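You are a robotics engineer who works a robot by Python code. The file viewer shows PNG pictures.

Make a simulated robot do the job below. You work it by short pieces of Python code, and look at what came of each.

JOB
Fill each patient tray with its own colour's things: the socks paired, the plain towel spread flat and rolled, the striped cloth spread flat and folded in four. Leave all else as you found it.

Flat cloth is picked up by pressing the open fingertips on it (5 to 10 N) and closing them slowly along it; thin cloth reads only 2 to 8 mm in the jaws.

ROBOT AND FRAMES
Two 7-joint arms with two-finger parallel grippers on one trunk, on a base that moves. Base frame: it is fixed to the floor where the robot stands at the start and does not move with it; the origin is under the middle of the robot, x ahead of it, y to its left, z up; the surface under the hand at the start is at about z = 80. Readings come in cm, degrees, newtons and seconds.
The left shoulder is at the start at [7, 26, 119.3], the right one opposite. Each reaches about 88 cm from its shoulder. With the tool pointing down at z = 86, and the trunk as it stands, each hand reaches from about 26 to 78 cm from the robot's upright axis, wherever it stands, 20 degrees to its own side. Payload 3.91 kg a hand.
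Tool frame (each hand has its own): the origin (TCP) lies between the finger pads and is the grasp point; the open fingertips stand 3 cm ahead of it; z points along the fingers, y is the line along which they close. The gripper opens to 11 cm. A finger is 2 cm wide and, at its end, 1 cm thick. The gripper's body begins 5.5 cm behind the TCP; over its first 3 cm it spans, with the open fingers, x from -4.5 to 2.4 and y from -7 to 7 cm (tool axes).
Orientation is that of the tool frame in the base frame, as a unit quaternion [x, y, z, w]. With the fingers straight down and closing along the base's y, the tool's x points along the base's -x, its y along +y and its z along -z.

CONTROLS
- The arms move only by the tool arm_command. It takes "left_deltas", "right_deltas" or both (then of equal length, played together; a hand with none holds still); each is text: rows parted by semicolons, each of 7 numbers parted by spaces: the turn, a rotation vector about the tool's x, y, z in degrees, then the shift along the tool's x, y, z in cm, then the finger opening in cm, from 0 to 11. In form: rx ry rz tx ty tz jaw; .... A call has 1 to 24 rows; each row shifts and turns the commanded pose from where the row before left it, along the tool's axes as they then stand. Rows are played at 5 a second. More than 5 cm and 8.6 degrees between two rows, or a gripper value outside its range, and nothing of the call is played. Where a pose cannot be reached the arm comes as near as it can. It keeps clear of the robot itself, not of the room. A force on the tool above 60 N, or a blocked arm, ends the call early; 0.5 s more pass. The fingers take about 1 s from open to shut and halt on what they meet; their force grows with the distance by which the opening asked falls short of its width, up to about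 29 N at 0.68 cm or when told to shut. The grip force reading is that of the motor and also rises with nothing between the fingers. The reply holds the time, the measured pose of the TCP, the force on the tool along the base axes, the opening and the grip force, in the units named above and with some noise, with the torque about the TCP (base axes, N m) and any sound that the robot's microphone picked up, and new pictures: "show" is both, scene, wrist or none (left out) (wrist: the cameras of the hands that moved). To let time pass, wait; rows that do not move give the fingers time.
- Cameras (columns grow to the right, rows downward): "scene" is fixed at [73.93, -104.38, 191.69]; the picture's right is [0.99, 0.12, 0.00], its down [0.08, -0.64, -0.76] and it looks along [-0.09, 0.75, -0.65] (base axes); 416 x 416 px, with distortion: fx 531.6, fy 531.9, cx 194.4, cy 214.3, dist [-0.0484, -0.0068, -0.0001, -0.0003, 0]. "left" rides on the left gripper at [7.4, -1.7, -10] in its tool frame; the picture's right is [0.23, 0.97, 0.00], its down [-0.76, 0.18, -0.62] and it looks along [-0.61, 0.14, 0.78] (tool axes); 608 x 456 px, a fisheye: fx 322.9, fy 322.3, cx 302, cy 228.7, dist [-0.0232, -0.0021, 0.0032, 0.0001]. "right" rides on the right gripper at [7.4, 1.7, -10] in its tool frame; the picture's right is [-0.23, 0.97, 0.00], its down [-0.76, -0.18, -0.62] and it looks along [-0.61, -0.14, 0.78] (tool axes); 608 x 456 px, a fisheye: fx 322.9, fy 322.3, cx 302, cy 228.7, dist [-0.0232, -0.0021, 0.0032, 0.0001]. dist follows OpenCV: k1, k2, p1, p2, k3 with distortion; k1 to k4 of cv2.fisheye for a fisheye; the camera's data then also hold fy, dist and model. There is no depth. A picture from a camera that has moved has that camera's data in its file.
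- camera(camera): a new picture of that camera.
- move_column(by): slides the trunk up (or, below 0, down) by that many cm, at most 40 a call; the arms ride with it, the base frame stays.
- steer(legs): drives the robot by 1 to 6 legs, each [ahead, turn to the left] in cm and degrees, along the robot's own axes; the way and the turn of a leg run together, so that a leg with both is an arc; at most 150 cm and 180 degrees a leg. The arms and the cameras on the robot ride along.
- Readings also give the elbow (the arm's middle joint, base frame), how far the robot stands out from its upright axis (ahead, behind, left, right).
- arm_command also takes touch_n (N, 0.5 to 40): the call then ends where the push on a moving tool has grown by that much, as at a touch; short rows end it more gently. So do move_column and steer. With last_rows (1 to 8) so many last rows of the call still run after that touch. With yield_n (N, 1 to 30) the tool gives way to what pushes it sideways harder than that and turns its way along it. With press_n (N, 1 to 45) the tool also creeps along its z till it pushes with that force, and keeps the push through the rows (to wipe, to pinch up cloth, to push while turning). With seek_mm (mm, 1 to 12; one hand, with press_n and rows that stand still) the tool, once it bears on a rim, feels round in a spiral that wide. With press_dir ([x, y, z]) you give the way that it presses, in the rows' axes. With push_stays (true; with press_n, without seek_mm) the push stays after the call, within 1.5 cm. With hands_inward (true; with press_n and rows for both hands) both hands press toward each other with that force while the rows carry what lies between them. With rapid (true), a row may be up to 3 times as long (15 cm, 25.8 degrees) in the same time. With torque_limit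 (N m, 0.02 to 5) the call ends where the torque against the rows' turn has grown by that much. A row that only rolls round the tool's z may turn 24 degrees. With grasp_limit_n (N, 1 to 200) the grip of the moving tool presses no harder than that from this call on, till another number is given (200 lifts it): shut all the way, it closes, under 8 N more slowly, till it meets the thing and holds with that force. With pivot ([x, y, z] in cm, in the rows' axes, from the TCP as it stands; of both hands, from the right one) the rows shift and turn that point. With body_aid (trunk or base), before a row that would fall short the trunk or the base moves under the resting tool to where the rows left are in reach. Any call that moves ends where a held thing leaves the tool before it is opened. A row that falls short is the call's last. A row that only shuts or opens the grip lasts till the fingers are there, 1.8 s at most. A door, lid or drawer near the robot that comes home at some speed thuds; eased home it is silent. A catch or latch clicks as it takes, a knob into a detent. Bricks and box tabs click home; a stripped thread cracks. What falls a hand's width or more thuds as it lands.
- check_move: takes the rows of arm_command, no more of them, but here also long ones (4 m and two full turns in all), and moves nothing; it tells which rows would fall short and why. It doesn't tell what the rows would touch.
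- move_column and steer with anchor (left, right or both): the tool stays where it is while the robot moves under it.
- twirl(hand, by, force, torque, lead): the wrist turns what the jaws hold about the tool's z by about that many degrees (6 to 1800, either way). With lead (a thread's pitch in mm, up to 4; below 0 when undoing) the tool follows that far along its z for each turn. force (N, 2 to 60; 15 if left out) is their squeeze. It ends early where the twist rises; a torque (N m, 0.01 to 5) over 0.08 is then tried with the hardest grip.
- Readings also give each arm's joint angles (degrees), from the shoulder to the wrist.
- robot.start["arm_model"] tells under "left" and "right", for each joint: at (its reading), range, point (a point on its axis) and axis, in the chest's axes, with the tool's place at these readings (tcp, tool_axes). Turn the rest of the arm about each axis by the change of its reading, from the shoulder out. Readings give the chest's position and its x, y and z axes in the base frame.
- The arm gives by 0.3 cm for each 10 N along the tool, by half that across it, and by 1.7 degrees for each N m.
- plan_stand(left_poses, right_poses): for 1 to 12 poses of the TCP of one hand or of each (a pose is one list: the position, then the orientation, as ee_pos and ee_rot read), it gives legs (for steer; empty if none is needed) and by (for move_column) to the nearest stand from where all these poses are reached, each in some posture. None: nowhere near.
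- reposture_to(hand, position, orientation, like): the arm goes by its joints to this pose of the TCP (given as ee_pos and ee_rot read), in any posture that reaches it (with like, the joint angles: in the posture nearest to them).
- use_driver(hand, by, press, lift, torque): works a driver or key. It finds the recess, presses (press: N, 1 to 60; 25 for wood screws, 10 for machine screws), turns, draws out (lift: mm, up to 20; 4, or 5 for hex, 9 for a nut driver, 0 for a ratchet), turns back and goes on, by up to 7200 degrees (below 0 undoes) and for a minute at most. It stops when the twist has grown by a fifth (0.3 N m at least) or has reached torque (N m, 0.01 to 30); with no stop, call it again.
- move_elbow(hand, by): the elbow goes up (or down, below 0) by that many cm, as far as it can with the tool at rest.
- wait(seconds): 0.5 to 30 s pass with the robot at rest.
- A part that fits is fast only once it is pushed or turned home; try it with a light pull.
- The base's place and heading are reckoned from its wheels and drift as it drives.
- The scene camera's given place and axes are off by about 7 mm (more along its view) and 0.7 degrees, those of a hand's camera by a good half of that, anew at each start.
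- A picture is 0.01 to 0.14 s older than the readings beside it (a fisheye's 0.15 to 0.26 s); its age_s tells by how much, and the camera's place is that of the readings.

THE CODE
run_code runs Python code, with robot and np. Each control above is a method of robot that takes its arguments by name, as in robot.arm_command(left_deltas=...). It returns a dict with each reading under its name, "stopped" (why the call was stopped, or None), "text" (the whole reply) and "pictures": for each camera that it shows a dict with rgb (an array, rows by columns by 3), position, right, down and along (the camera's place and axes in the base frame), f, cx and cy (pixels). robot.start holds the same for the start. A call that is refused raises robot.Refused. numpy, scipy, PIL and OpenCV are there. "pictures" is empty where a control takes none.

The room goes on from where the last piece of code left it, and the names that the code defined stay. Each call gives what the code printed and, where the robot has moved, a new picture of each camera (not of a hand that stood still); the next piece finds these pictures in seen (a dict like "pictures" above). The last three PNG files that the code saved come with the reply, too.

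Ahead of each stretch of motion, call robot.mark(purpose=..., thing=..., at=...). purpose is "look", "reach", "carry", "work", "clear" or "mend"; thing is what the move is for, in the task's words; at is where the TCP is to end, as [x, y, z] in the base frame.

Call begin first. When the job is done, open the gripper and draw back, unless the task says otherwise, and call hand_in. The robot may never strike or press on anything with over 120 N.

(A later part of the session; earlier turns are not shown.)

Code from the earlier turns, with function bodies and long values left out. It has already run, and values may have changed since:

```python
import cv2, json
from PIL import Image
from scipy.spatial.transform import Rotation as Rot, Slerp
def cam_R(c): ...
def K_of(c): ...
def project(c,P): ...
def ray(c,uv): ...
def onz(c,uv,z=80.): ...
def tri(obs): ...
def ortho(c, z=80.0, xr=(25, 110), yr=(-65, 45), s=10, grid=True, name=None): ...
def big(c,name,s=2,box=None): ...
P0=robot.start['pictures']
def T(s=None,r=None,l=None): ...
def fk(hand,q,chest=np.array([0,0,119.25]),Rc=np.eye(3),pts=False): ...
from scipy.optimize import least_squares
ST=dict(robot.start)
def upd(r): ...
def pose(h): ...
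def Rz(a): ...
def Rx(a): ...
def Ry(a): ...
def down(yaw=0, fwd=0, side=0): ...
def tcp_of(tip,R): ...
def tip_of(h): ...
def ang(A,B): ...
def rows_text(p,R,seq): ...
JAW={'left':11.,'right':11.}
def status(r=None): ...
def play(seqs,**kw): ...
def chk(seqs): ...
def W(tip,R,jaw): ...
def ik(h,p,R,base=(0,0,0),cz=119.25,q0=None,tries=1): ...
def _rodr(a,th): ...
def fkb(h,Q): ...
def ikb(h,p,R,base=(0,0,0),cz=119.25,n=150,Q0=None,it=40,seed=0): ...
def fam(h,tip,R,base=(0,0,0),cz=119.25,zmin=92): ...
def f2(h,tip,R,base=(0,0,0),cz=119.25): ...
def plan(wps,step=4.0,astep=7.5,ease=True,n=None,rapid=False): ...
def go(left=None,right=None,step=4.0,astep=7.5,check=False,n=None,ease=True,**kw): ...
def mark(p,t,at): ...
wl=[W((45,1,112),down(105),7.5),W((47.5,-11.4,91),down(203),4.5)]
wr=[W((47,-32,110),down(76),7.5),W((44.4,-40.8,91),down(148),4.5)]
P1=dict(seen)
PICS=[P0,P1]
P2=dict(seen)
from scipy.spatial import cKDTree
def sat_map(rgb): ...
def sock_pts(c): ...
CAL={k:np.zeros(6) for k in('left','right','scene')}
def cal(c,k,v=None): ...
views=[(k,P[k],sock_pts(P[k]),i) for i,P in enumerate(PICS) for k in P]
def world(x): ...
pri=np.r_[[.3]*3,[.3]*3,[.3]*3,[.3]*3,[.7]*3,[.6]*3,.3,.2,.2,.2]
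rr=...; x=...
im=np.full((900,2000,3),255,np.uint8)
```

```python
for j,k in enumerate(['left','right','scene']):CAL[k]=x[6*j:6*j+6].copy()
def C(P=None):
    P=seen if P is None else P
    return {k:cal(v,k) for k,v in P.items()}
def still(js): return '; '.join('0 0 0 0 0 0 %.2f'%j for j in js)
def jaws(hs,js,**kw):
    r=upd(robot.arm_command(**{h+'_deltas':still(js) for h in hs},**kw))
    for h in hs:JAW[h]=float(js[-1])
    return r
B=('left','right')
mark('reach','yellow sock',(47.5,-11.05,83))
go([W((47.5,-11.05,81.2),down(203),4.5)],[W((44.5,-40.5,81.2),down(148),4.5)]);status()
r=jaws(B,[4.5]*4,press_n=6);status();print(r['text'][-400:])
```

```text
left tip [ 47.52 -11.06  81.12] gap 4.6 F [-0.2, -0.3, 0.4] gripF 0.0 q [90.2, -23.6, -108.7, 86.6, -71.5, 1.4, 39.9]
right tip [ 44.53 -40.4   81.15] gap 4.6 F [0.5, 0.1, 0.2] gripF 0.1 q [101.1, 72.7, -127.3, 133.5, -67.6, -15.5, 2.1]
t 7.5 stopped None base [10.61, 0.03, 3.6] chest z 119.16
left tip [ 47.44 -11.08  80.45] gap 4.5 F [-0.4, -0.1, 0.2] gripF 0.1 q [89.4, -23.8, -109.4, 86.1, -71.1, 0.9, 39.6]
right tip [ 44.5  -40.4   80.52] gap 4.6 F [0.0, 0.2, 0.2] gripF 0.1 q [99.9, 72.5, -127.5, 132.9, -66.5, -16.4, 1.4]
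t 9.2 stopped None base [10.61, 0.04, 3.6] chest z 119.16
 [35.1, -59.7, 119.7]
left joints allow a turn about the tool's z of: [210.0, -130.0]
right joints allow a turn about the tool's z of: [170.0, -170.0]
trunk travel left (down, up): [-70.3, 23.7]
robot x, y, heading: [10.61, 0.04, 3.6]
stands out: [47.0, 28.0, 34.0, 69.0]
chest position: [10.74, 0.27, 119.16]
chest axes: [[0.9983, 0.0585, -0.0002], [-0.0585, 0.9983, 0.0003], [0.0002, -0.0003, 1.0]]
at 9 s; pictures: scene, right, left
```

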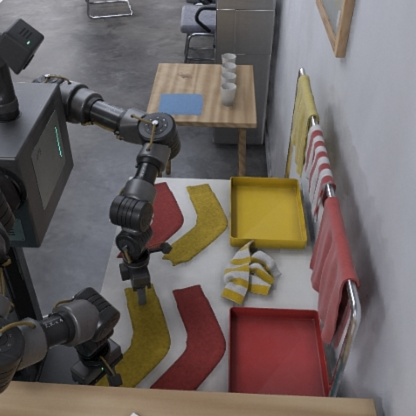

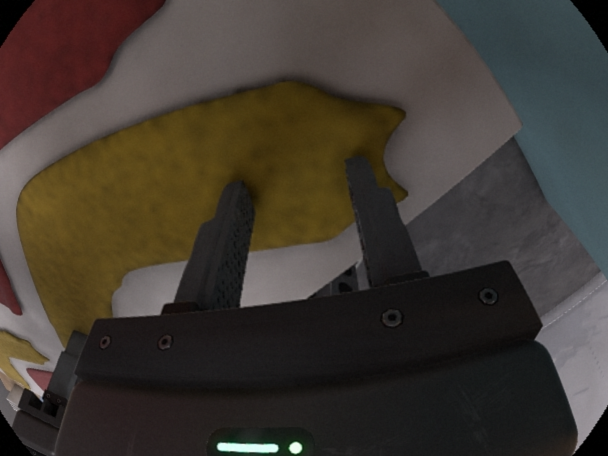

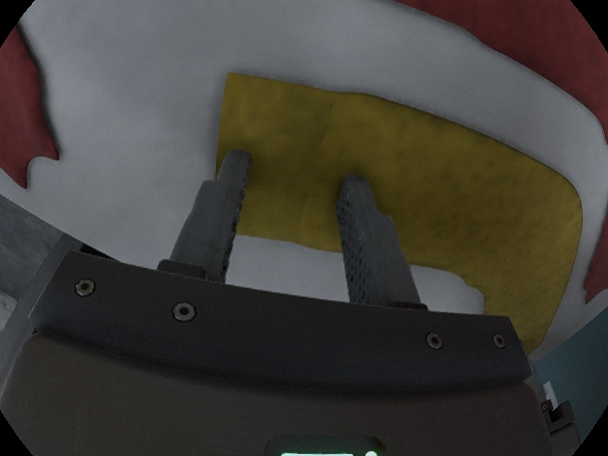

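```python
print(r['text'])
```

```text
time: 9.2
left_ee_pos: [47.45, -11.1, 83.45]
left_ee_rot: [0.98, 0.198, -0.001, -0.003]
left_wrist_force: [-0.4, -0.1, 0.2]
left_mean force: [-0.23, -0.14, 0.28]
left_ft_torque: [0.02, -0.06, 0.0]
left_finger_gap: 4.5
left_finger_force: 0.1
left_joint angles: [89.4, -23.8, -109.4, 86.1, -71.1, 0.9, 39.6]
left_elbow: [50.6, 10.7, 117.8]
right_ee_pos: [44.5, -40.41, 83.52]
right_ee_rot: [0.961, -0.276, 0.0, -0.002]
right_wrist_force: [0.0, 0.2, 0.2]
right_mean force: [0.13, 0.1, 0.15]
right_ft_torque: [-0.04, 0.0, -0.01]
right_finger_gap: 4.6
right_finger_force: 0.1
right_joint angles: [99.9, 72.5, -127.5, 132.9, -66.5, -16.4, 1.4]
right_elbow: [35.1, -59.7, 119.7]
left joints allow a turn about the tool's z of: [210.0, -130.0]
right joints allow a turn about the tool's z of: [170.0, -170.0]
trunk travel left (down, up): [-70.3, 23.7]
robot x, y, heading: [10.61, 0.04, 3.6]
stands out: [47.0, 28.0, 34.0, 69.0]
chest position: [10.74, 0.27, 119.16]
chest axes: [[0.9983, 0.0585, -0.0002], [-0.0585, 0.9983, 0.0003], [0.0002, -0.0003, 1.0]]
at 9 s; pictures: none, as the robot has not moved
```

```python
mark('work','yellow sock',(47.5,-11.05,83))
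r=jaws(B,[4.5]*6,press_n=6);status()
if min(ST['left_wrist_force'][2],ST['right_wrist_force'][2])>3:
    r=jaws(B,[3.8,3.1,2.4,1.7,1.2,0,0],press_n=6);status()
```

```text
left tip [ 47.44 -11.09  80.25] gap 4.49 F [0.2, 0.4, 5.6] gripF 0.0 q [89.1, -23.9, -109.6, 85.8, -70.9, 0.7, 39.4]
right tip [ 44.55 -40.38  80.23] gap 4.6 F [-0.1, -0.2, 6.5] gripF 0.1 q [99.2, 72.4, -127.5, 132.4, -65.8, -16.9, 0.9]
t 10.9 stopped None base [10.61, 0.04, 3.6] chest z 119.17
left tip [ 47.4  -11.1   80.26] gap 0.4 F [0.4, -1.8, 5.5] gripF 7.7 q [89.1, -23.7, -109.5, 86.0, -70.9, 0.5, 39.4]
right tip [ 44.55 -40.35  80.24] gap 0.36 F [-0.1, 0.0, 6.2] gripF 9.5 q [99.1, 72.8, -127.3, 132.5, -65.6, -16.9, 0.5]
t 18.3 stopped None base [10.61, 0.03, 3.6] chest z 119.17
at 18 s; pictures: scene, right, left
```

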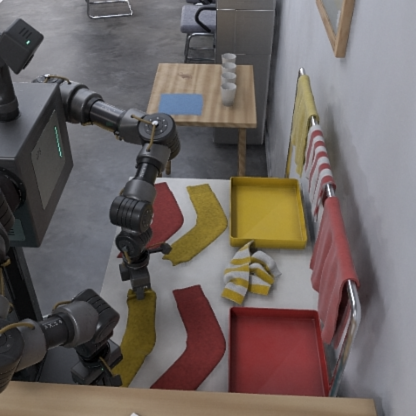

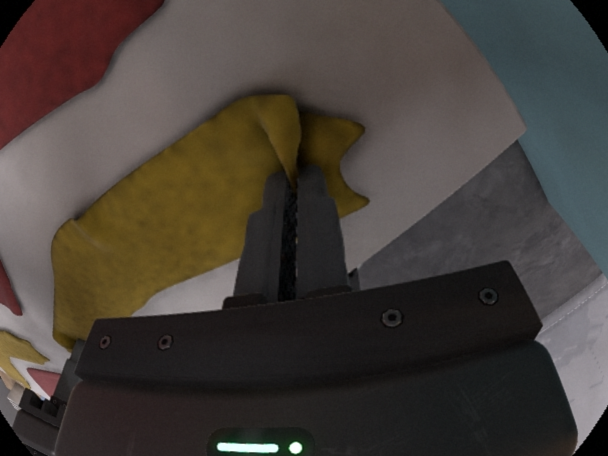

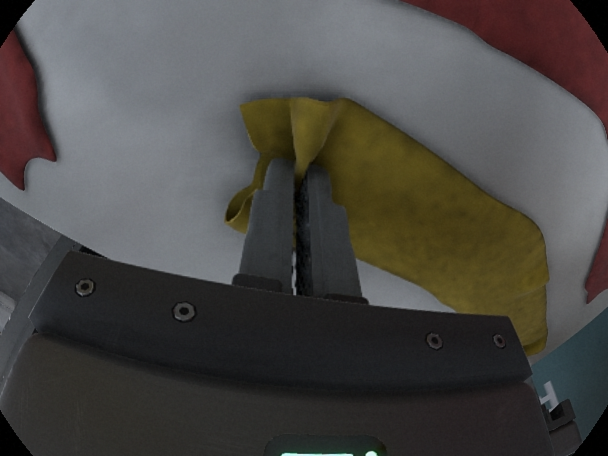

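```python
uc=np.array([.39,-.92,0]);ut=np.array([.53,.85,0])
gL=np.array([47.5,-11.05,80.2]);gR=np.array([44.5,-40.5,80.2]);Ty=np.array([10.6,47.75,0])
aL=gL+2.05*uc;aR=gR+2.05*ut
v=lambda *a:np.array(a,float)
wl=[W(aL+v(2,1,9),down(203),0),W(aL+v(8,18,15),down(203),0),W(aL+Ty+v(8,0,14),down(203),0)]
wr=[W(aR+v(2,1,9),down(148),0),W(aR+v(8,18,15),down(148),0),W(aR+Ty+v(8,0,14),down(148),0)]
c=go(wl,wr,step=3.5,check=True)
if 'every row' in c['text']:
    mark('carry','yellow sock',aL+Ty+v(0,0,3));go(wl,wr,step=3.5);status()
```

```text
19 rows; every row is in reach
left tip [66.88 34.84 93.97] gap 0.39 F [-0.2, -0.2, -0.2] gripF 7.7 q [112.6, 31.5, -125.3, 88.1, -67.7, 19.7, -15.6]
right tip [64.09  9.04 93.66] gap 0.36 F [0.1, 0.2, -0.1] gripF 9.7 q [107.4, -12.9, -114.3, 69.9, -68.9, 25.8, 29.4]
t 22.6 stopped None base [10.6, 0.03, 3.6] chest z 119.31
at 23 s; pictures: scene, right, left
```

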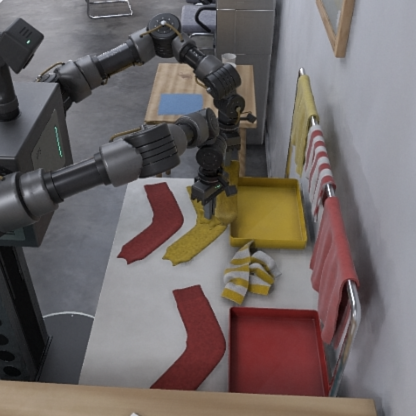

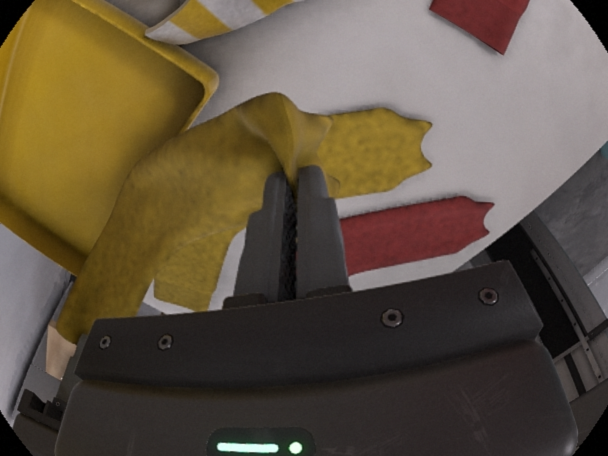

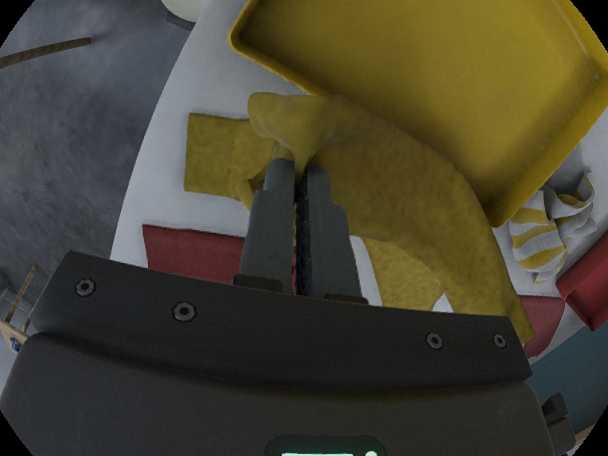

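```python
P=C()
print(tri([(P['left'],(460,172)),(P['right'],(133,170))]))
print(tri([(P['left'],(400,243)),(P['right'],(190,243))]))
big(P['scene'],'a.png',6,(150,140,300,280));big(P['left'],'b.png',2);big(P['right'],'c.png',2)
```

```text
(array([71.49012044, 21.42251891, 84.61188278]), [0.01, 0.01])
(array([63.92869107, 22.18202978, 87.18256888]), [0.02, 0.02])
at 23 s; pictures: a.png, b.png, c.png
```

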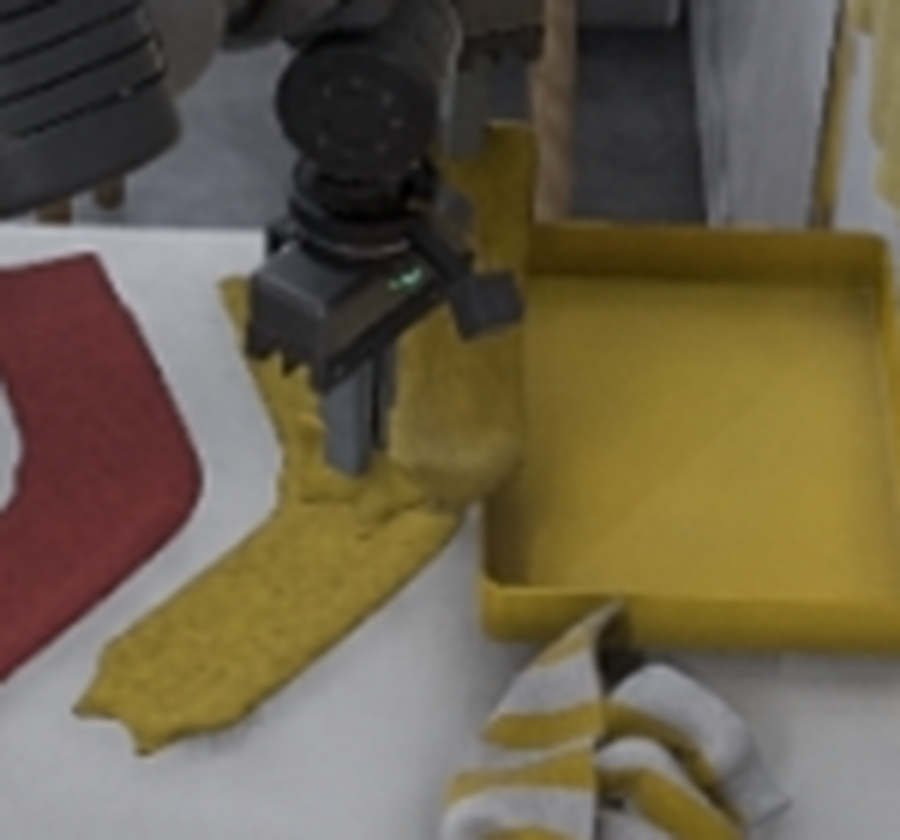

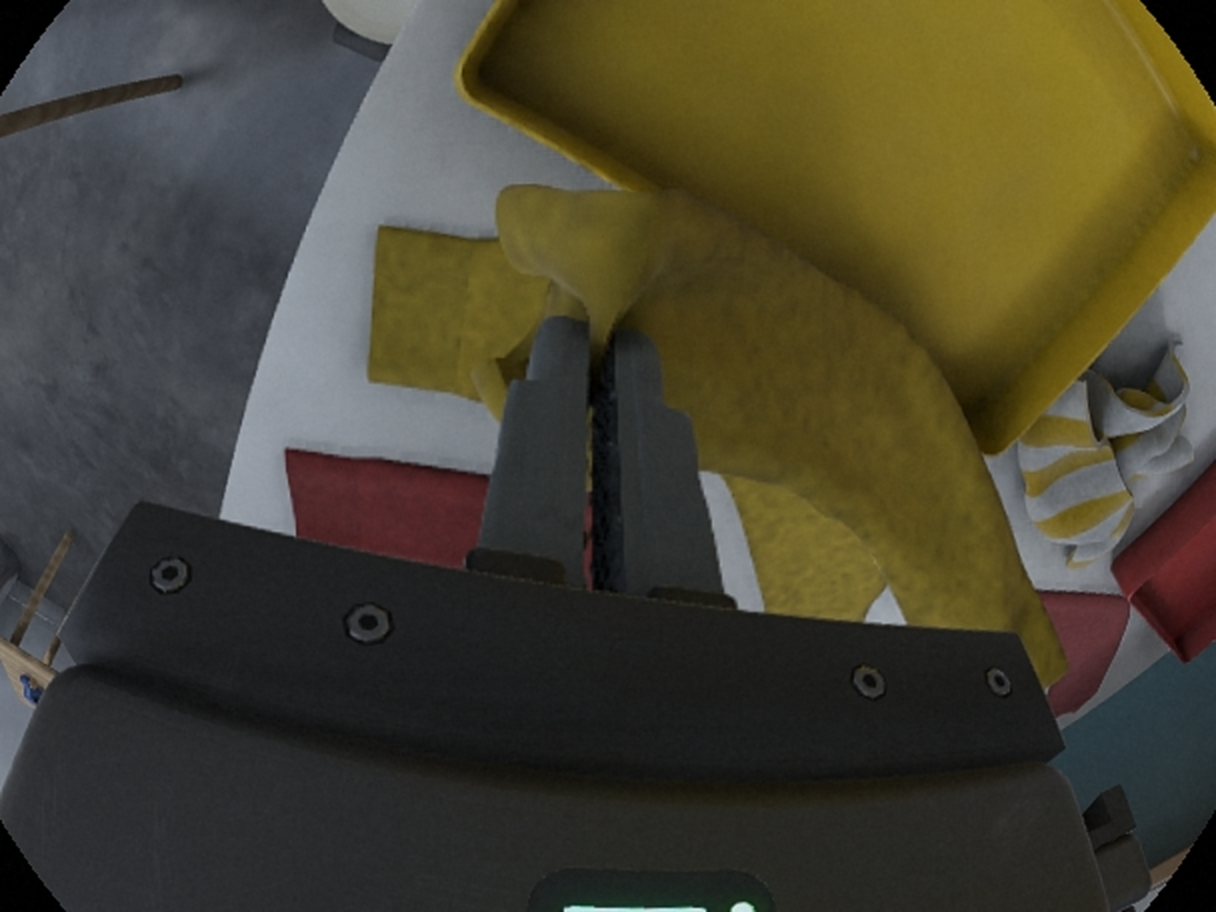

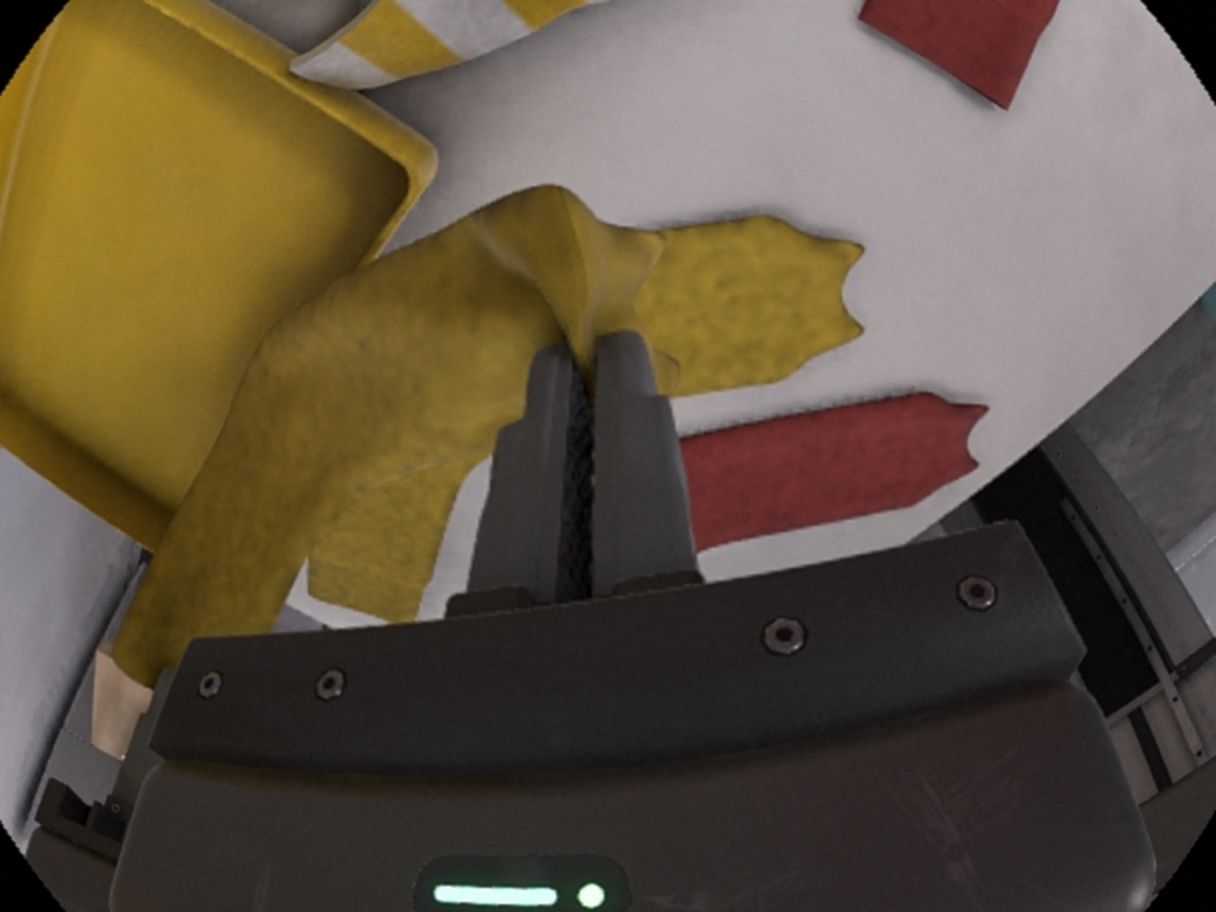

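```python
bL=aL+Ty;bR=aR+Ty
mark('carry','yellow sock',bL+v(0,0,3.5))
go([W(bL+v(4.5,0,6)-.8*uc,down(203),0),W(bL+v(1.5,0,2.8)-.8*uc,down(203),0),W(bL+v(0,0,.55),down(203),0)],
   [W(bR+v(4.5,0,6)-.8*ut,down(148),0),W(bR+v(1.5,0,2.8)-.8*ut,down(148),0),W(bR+v(0,0,.55),down(148),0)],step=2);status()
mark('clear','yellow sock',bL+v(0,0,10))
go([W(bL-2.3*uc+v(0,0,.55),down(203),5)],[W(bR-2.3*ut+v(0,0,.55),down(148),5)],n=5,ease=False);status()
hL=np.array([43.5,35.6,80.2]);hR=np.array([41.8,5.9,80.2])
mark('reach','red sock',hL+v(0,0,3))
go([W(bL-2.3*uc+v(-1,0,5),down(203),5),W(hL+v(3,0,9),down(204),3.5)],[W(bR-2.3*ut+v(-1,0,5),down(148),5),W(hR+v(3,0,9),down(149),3.5)],step=3);status()
```

```text
left tip [58.88 34.85 80.71] gap 0.39 F [0.0, 0.0, 0.9] gripF 7.8 q [97.7, 39.6, -123.7, 102.9, -60.5, -0.3, -9.1]
right tip [56.23  8.95 80.8 ] gap 0.36 F [0.2, 0.1, 0.8] gripF 9.2 q [94.3, -12.5, -117.0, 84.1, -62.5, 7.2, 42.7]
t 25.1 stopped None base [10.61, 0.03, 3.6] chest z 119.39
left tip [57.97 36.9  80.81] gap 4.97 F [0.0, -0.4, 0.2] gripF 0.0 q [98.3, 42.7, -124.2, 104.0, -60.7, -0.7, -11.1]
right tip [55.03  6.98 80.69] gap 5.04 F [0.2, 0.4, 0.6] gripF 0.3 q [94.4, -9.5, -116.5, 90.8, -62.7, 3.7, 45.4]
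t 26.7 stopped None base [10.61, 0.03, 3.6] chest z 119.39
left tip [46.59 35.61 89.22] gap 3.67 F [0.0, -0.1, 0.2] gripF 0.2 q [111.0, 51.8, -121.8, 135.5, -70.6, -1.3, 10.7]
right tip [44.79  5.93 89.26] gap 3.64 F [-0.1, 0.0, 0.4] gripF 0.0 q [103.5, -9.6, -104.7, 116.0, -69.1, 4.5, 69.0]
t 28.6 stopped None base [10.61, 0.03, 3.6] chest z 119.21
at 29 s; pictures: scene, right, left
```

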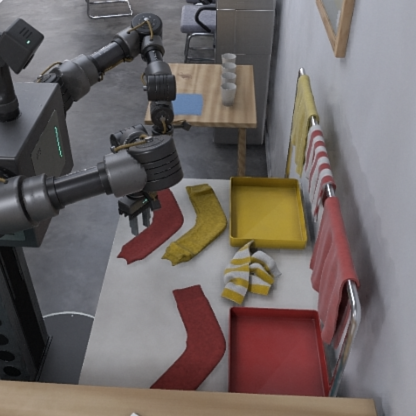

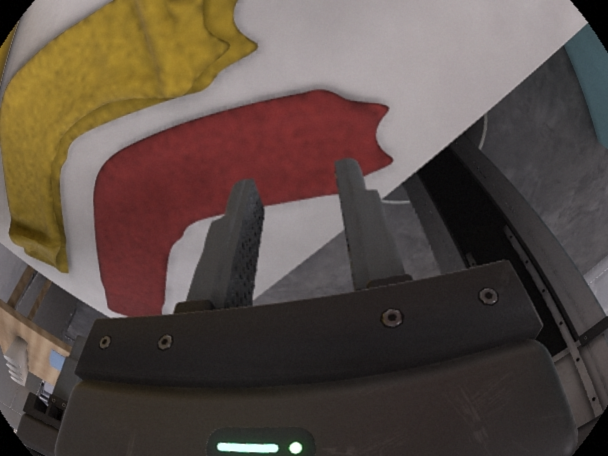

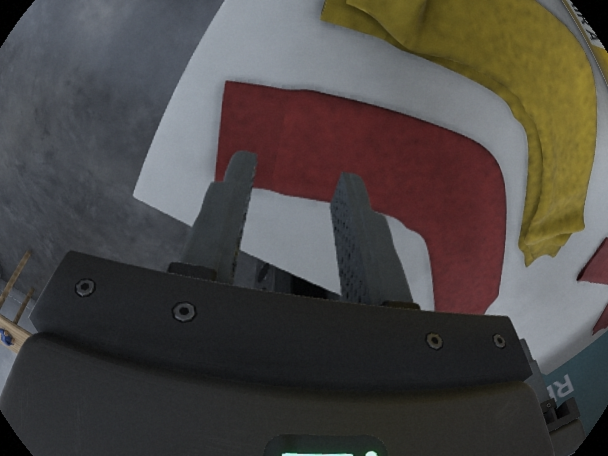

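```python
P=C()
ortho(P['scene'],80.6,(32,76),(-5,45),20,name='a.png');ortho(P['left'],80.6,(32,76),(-5,45),20,name='b.png');ortho(P['right'],80.6,(32,76),(-5,45),20,name='c.png')
```

```text
at 29 s; pictures: a.png, b.png, c.png
```

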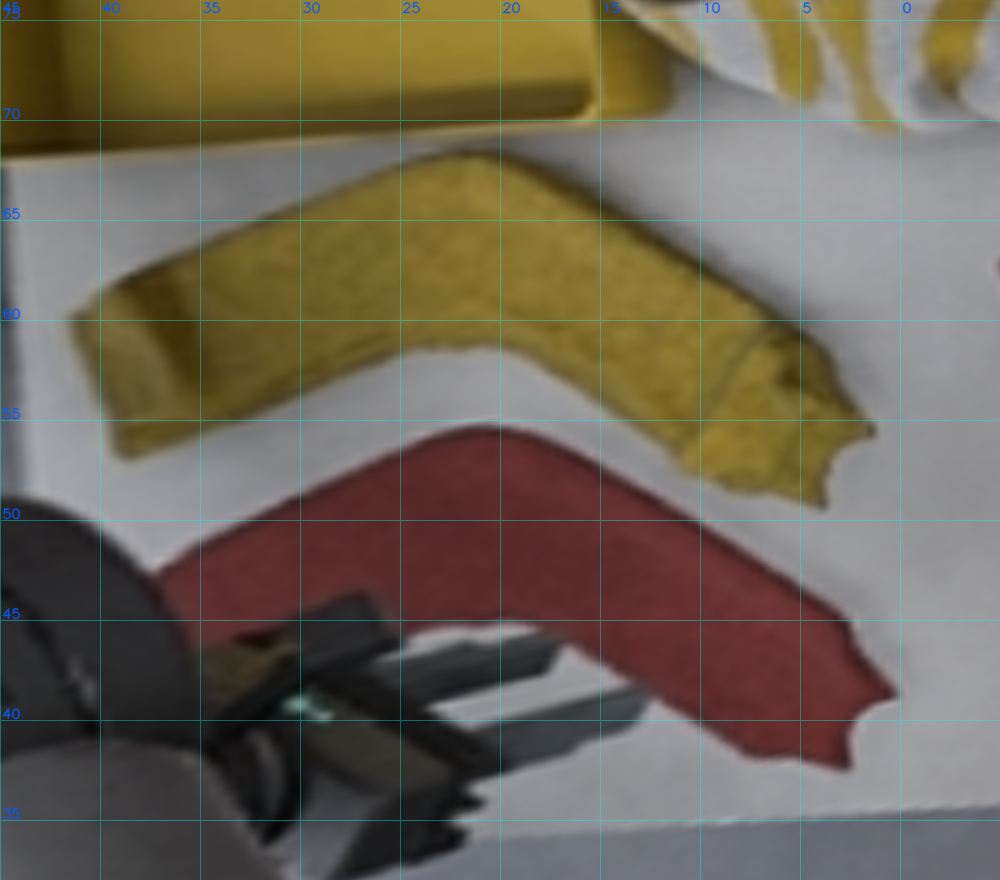

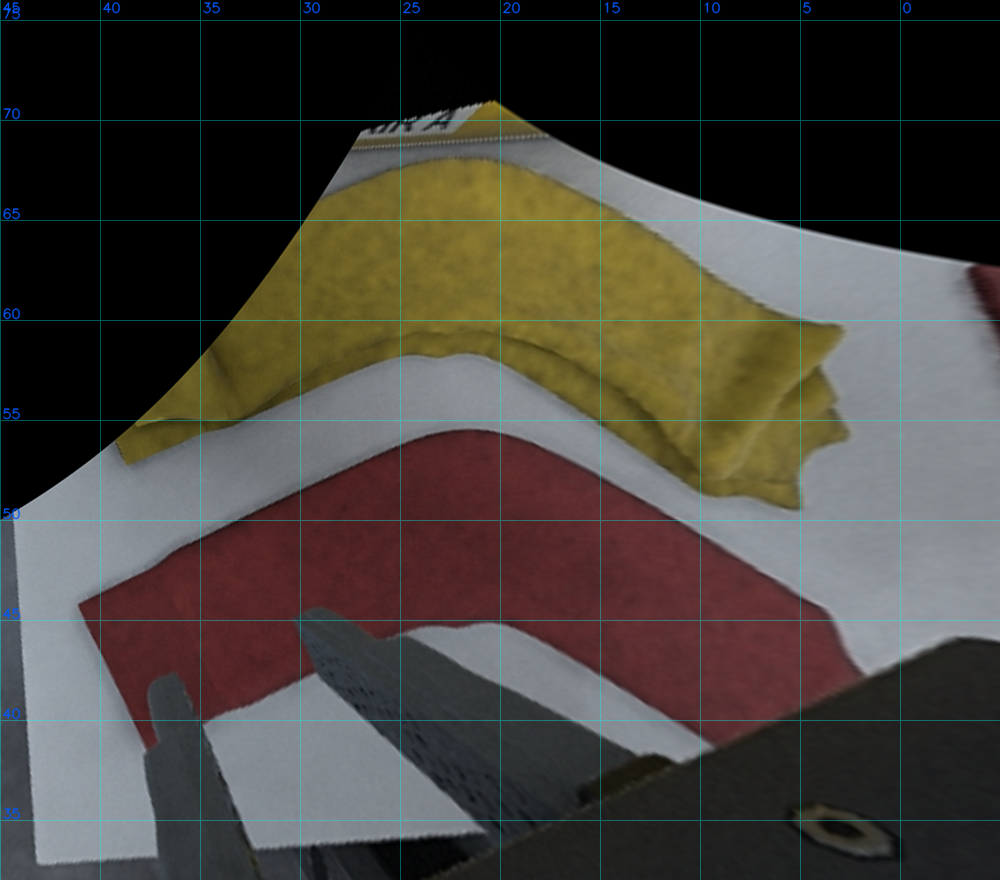

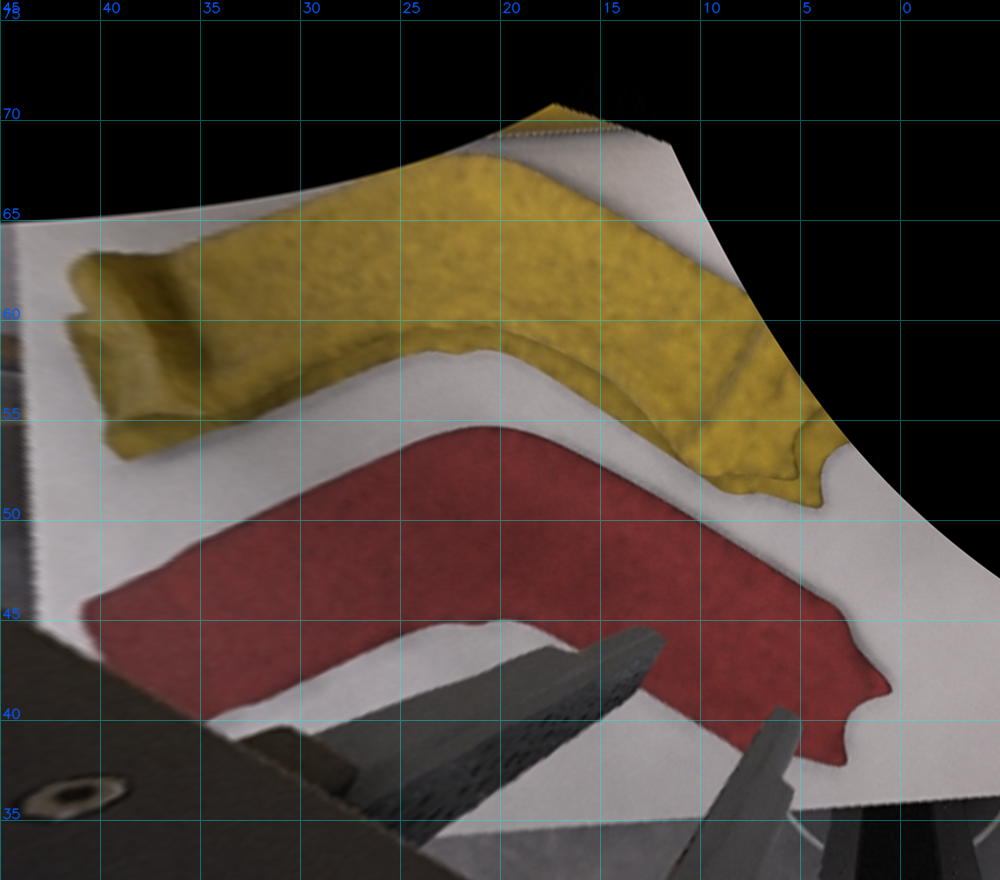

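```python
hL=v(43.65,36.1,80.15);hR=v(41.5,5.5,80.15);Tr=v(17.2,-45.65,0)
mark('reach','red sock',hL+v(0,0,3))
go([W(hL+v(0,0,.3),down(204),3.6)],[W(hR+v(0,0,.3),down(149),3.6)],step=3)
mark('work','red sock',hL+v(0,0,3))
jaws(B,[3.6]*5,press_n=6);status()
jaws(B,[1.8,0],press_n=6);status()
aL=hL+1.6*uc;aR=hR+1.6*ut;bL=aL+Tr;bR=aR+Tr
wl=[W(aL+v(1,-2,10),down(204),0),W(aL+v(7,-22,15),down(204),0),W(bL+v(5,1,13),down(204,-8),0),W(bL+v(4.5,0,6)-.6*uc,down(204,-5),0),W(bL+v(1.5,0,2.8)-.6*uc,down(204),0),W(bL+v(-.4,0,.6),down(204),0)]
wr=[W(aR+v(1,-2,10),down(149),0),W(aR+v(7,-22,15),down(149),0),W(bR+v(5,1,13),down(149),0),W(bR+v(4.5,0,6)-.6*ut,down(149),0),W(bR+v(1.5,0,2.8)-.6*ut,down(149),0),W(bR+v(-.4,0,.6),down(149),0)]
c=go(wl,wr,step=4,check=True)
```

```text
left tip [43.59 36.06 80.25] gap 3.64 F [-0.4, 0.1, 6.3] gripF 0.1 q [94.7, 53.2, -123.3, 133.3, -65.9, -17.7, 6.1]
right tip [41.44  5.48 80.23] gap 3.54 F [0.7, -0.1, 6.5] gripF 0.1 q [92.8, -14.2, -114.7, 114.7, -65.8, -7.9, 71.2]
t 32.1 stopped None base [10.61, 0.03, 3.6] chest z 119.31
left tip [43.61 36.06 80.25] gap 0.4 F [-0.3, 0.0, 5.7] gripF 25.4 q [94.7, 53.2, -123.2, 133.2, -65.9, -17.5, 5.9]
right tip [41.44  5.53 80.24] gap 0.35 F [0.4, 1.5, 6.2] gripF 17.1 q [92.8, -14.2, -114.6, 114.6, -65.8, -7.8, 71.1]
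t 33.9 stopped None base [10.61, 0.03, 3.6] chest z 119.31
21 rows; left hand would fall short: row 16, 17 (row 16: joint 2, 5 at its end (1 is at the shoulder); short by 1.6 cm and 1.0 degrees; no clear posture reaches the last pose from here; it does with the tool turned by [-14.0, -6.0, 0.0] degrees about the base axes; with body_aid the robot looks for a place from which the rows are in reach)
at 34 s; pictures: scene, right, left
```

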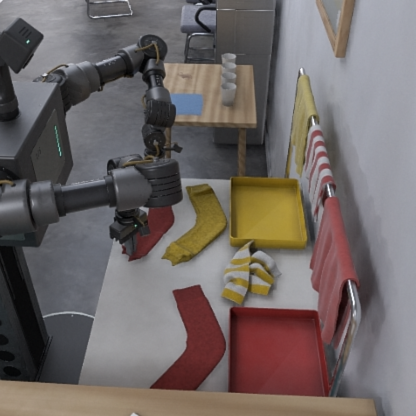

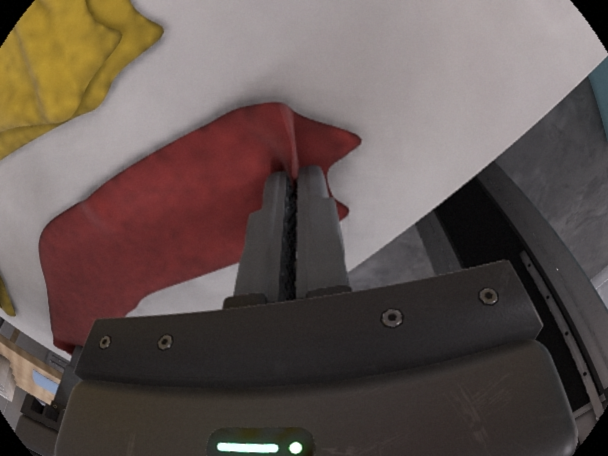

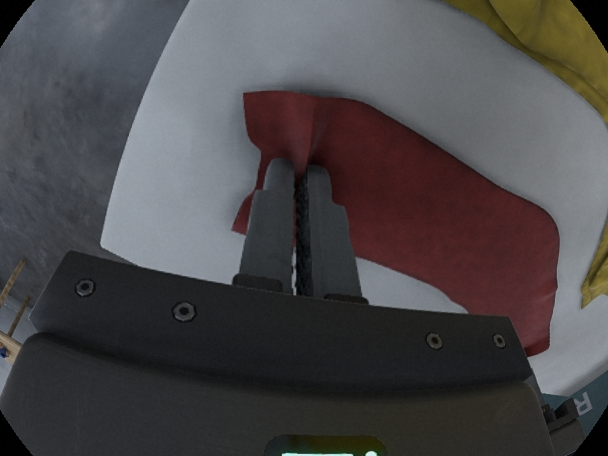

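```python
wl=[W(aL+v(1,-2,10),down(204),0),W(aL+v(7,-22,15),Rx(-6)@down(204,-4),0),W(bL+v(5,1,13),Rx(-14)@down(204,-8),0),W(bL+v(4.5,0,6)-.6*uc,Rx(-12)@down(204,-6),0),W(bL+v(1.5,0,2.8)-.6*uc,Rx(-5)@down(204,-3),0),W(bL+v(-.4,0,.6),down(204),0)]
c=go(wl,wr,step=4,check=True)
if 'every row' in c['text']:
    mark('carry','red sock',bL+v(0,0,3.5))
    go(wl[:3],wr[:3],step=3.5);go(wl[3:],wr[3:],step=2.2);status();print(ST['right_elbow'])
    mark('clear','red sock',bL+v(0,0,10))
    go([W(bL-2.3*uc+v(-.4,0,.55),down(204),4.2)],[W(bR-2.3*ut+v(-.4,0,.55),down(149),4.2)],n=4,ease=False);status()
    mark('reach','paired socks',(63.5,21,83))
    go([W(bL-2.3*uc+v(-1,2,6),down(204),4.2),W((62,21,92),down(183.5),5)],[W(bR-2.3*ut+v(-1,0,6),down(149),4.2),W((65,-25,92),down(183.5),5)],step=4);status()
```

```text
21 rows; left hand would fall short: row 21 (row 21: joint 2 at its end (1 is at the shoulder); short by 1.3 cm and 2.0 degrees; no clear posture reaches the last pose from here; it does with the tool turned by [-14.0, -6.0, 0.0] degrees about the base axes; with body_aid the robot looks for a place from which the rows are in reach)
at 34 s; pictures: scene
```

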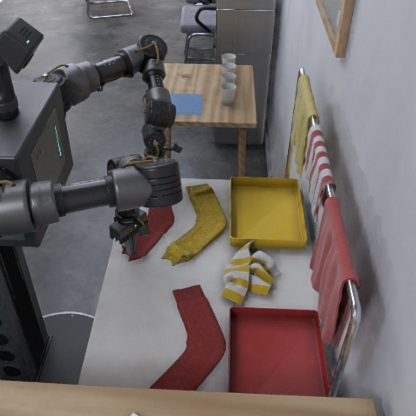

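```python
RLe=Rx(-10)@down(204,-3)
wl[4]=W(bL+v(1.5,0,2.8)-.6*uc,RLe,0);wl[5]=W(bL+v(-.4,0,.75),RLe,0)
c=go(wl,wr,step=4,check=True)
if 'every row' in c['text']:
    mark('carry','red sock',bL+v(0,0,3.5))
    go(wl[:3],wr[:3],step=3.5);go(wl[3:],wr[3:],step=2.2);status();print(ST['right_elbow'])
    mark('clear','red sock',bL+v(0,0,10))
    go([W(bL-2.3*uc+v(-.4,0,1.05),RLe,4.2)],[W(bR-2.3*ut+v(-.4,0,.55),down(149),4.2)],n=4,ease=False);status()
    mark('reach','paired socks',(63.5,21,83))
    go([W(bL-2.3*uc+v(-1,2,6),RLe,4.2),W((62,21,92),down(183.5),5)],[W(bR-2.3*ut+v(-1,0,6),down(149),4.2),W((65,-25,92),down(183.5),5)],step=4);status()
```

```text
21 rows; every row is in reach
left tip [ 61.04 -11.07  80.97] gap 0.39 F [0.2, -0.5, 0.2] gripF 25.5 q [91.0, -18.3, -115.5, 68.3, -57.0, 8.0, 21.1]
right tip [ 59.14 -38.78  80.74] gap 0.33 F [0.3, -0.3, 0.7] gripF 29.2 q [97.4, 55.6, -122.5, 105.3, -63.5, -2.4, -7.7]
t 40.4 stopped None base [10.61, 0.03, 3.6] chest z 119.64
[44.5, -53.6, 121.0]
left tip [60.17 -8.89 81.18] gap 4.22 F [0.0, -0.7, -0.1] gripF 0.1 q [91.6, -14.3, -114.4, 75.3, -57.2, 5.0, 22.8]
right tip [ 57.93 -40.72  80.68] gap 4.2 F [0.3, -0.1, 0.8] gripF 0.3 q [97.8, 59.0, -123.0, 106.8, -63.7, -3.8, -9.8]
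t 41.8 stopped None base [10.61, 0.03, 3.6] chest z 119.64
left tip [62.14 20.9  92.09] gap 4.82 F [0.0, -0.2, 0.2] gripF 0.1 q [111.2, 20.3, -120.9, 102.3, -63.4, 14.8, -10.3]
right tip [ 65.05 -25.1   92.01] gap 4.8 F [0.1, -0.3, 0.5] gripF 0.1 q [108.6, 36.1, -116.6, 102.6, -71.5, 11.5, -25.2]
t 44.7 stopped None base [10.6, 0.03, 3.5] chest z 119.23
at 45 s; pictures: scene, right, left
```

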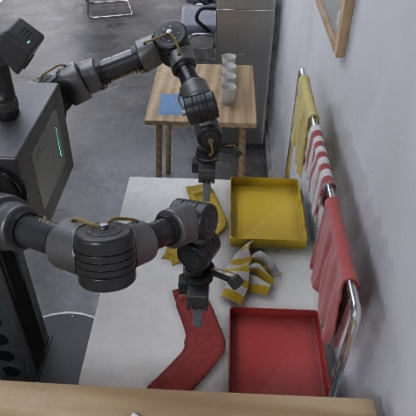

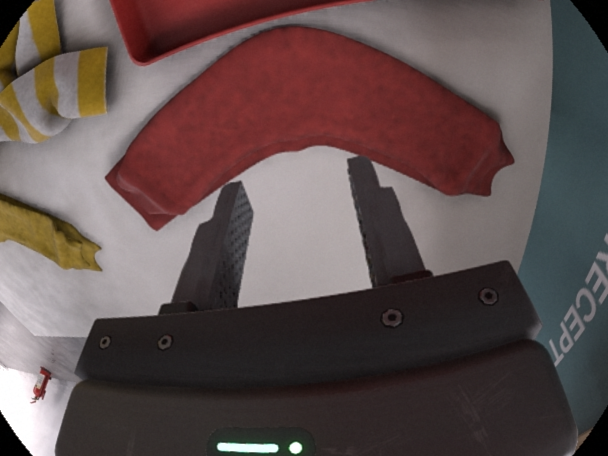

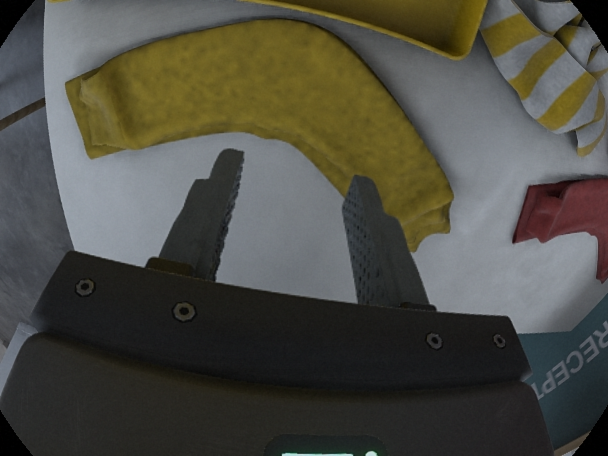

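```python
P=C();P3=dict(seen)
ortho(P['left'],80.6,(48,76),(-3,45),20,name='a.png');ortho(P['right'],80.6,(48,76),(-50,-2),20,name='b.png')
c1=C(P1)
a=ortho(c1['left'],84.1,(62,100),(-50,48),12);b=ortho(c1['right'],84.1,(62,100),(-50,48),12);c=ortho(c1['scene'],84.1,(62,100),(-50,48),12)
Image.fromarray(np.vstack([a,b,c])).save('c.png')
```

```text
at 45 s; pictures: a.png, b.png, c.png
```

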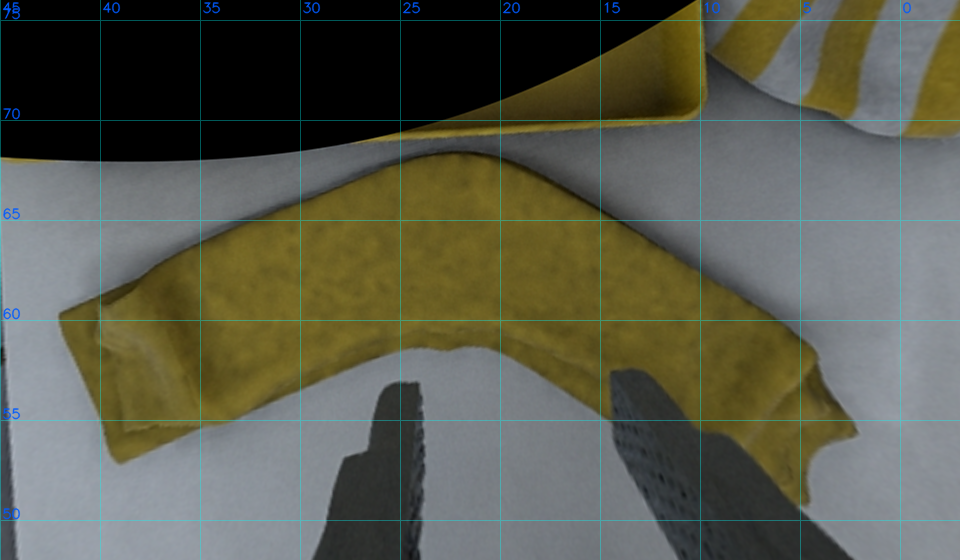

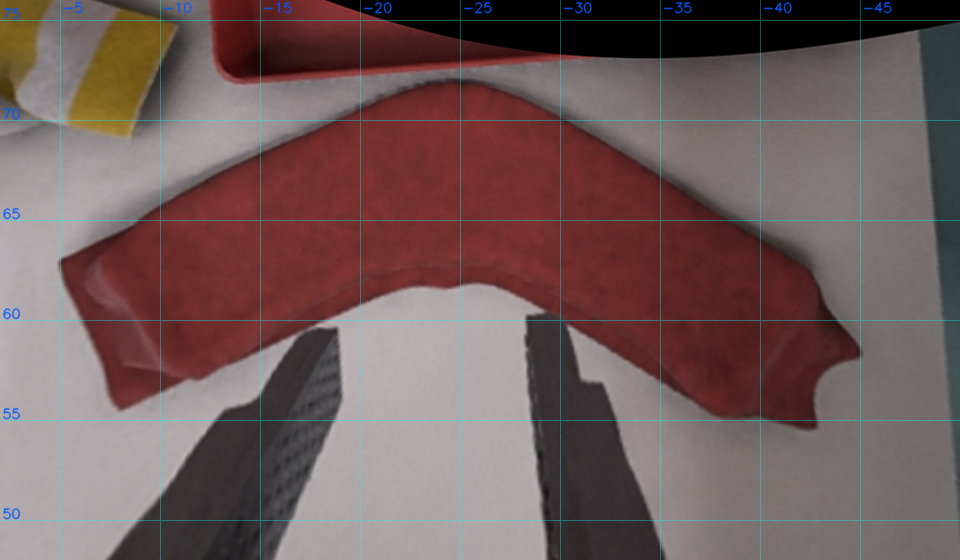

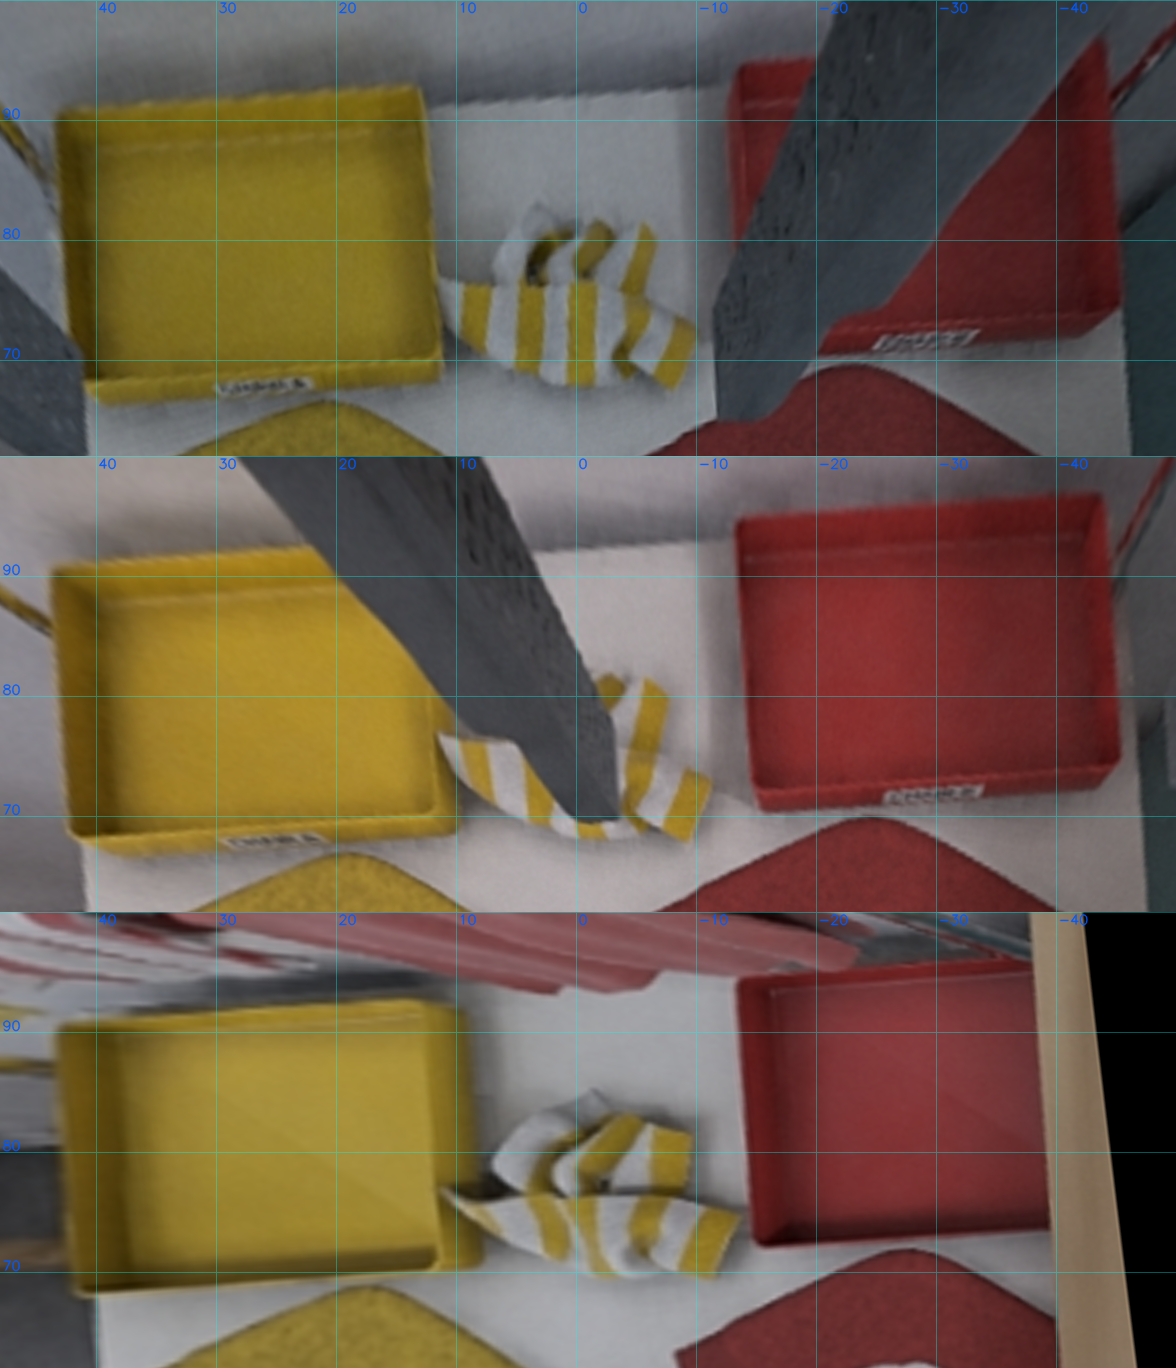

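```python
TH=3.7;e1=Rz(TH)[:,0];e2=Rz(TH)[:,1];ez=v(0,0,1)
YC=v(80.45,27.4,0);RC=v(84.45,-29.4,0)
def yt(a,b,z):return YC+a*e1+b*e2+z*ez
def rt(a,b,z):return RC+a*e1+b*e2+z*ez
mark('reach','paired socks',(63.7,21.3,83))
go([W((63.7,21.3,80.75),down(175.7),5.2)],[W((66.8,-25,80.75),down(175.7),5.2)],step=3)
mark('work','paired socks',(63.7,21.3,83))
jaws(B,[5.2]*5,press_n=7);status()
jaws(B,[3,0],press_n=7);status()
if min(ST['left_finger_gap'],ST['right_finger_gap'])>.55:
    mark('carry','paired socks',yt(-6,8,109))
    wl=[W((63.7,21.5,94),down(172),0),W((66,26,104),down(163),0),W(yt(-6.5,9,106),Ry(-8)@down(156.4),0)]
    wr=[W((66.8,-25,94),down(183),0),W((69.5,-29,104),Ry(-4)@down(198),0),W(rt(-6.5,-9,106),Ry(-12)@down(211.4),0)]
    c=go(wl,wr,step=3,check=True)
    if 'every row' in c['text']: go(wl,wr,step=3);status()
```

```text
left tip [63.75 21.36 80.43] gap 5.12 F [0.6, 0.4, 6.1] gripF 0.1 q [98.7, 17.0, -127.5, 92.3, -54.8, 6.9, -22.4]
right tip [ 66.8  -25.    80.42] gap 5.1 F [0.3, -0.8, 8.3] gripF 0.0 q [94.9, 32.5, -119.9, 91.9, -62.5, 3.2, -23.5]
t 47.8 stopped None base [10.61, 0.03, 3.6] chest z 119.28
left tip [63.68 21.31 80.43] gap 0.64 F [0.1, 0.1, 7.2] gripF 20.7 q [98.7, 17.3, -127.4, 92.8, -54.6, 6.4, -22.5]
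right tip [ 66.77 -24.95  80.43] gap 0.68 F [0.1, -1.0, 7.2] gripF 16.2 q [94.9, 32.6, -119.8, 92.1, -62.5, 2.9, -23.5]
t 49.7 stopped None base [10.61, 0.03, 3.6] chest z 119.26
14 rows; every row is in reach
left tip [ 73.52  36.01 105.74] gap 0.62 F [0.0, -0.3, -0.1] gripF 20.5 q [124.0, 25.0, -132.3, 74.3, -66.3, 31.1, -70.2]
right tip [ 78.61 -38.8  105.73] gap 0.65 F [-0.1, -0.4, 0.2] gripF 16.1 q [123.1, 34.8, -131.9, 68.6, -69.2, 26.0, -85.7]
t 53.7 stopped None base [10.6, 0.03, 3.6] chest z 119.31
at 54 s; pictures: scene, right, left
```

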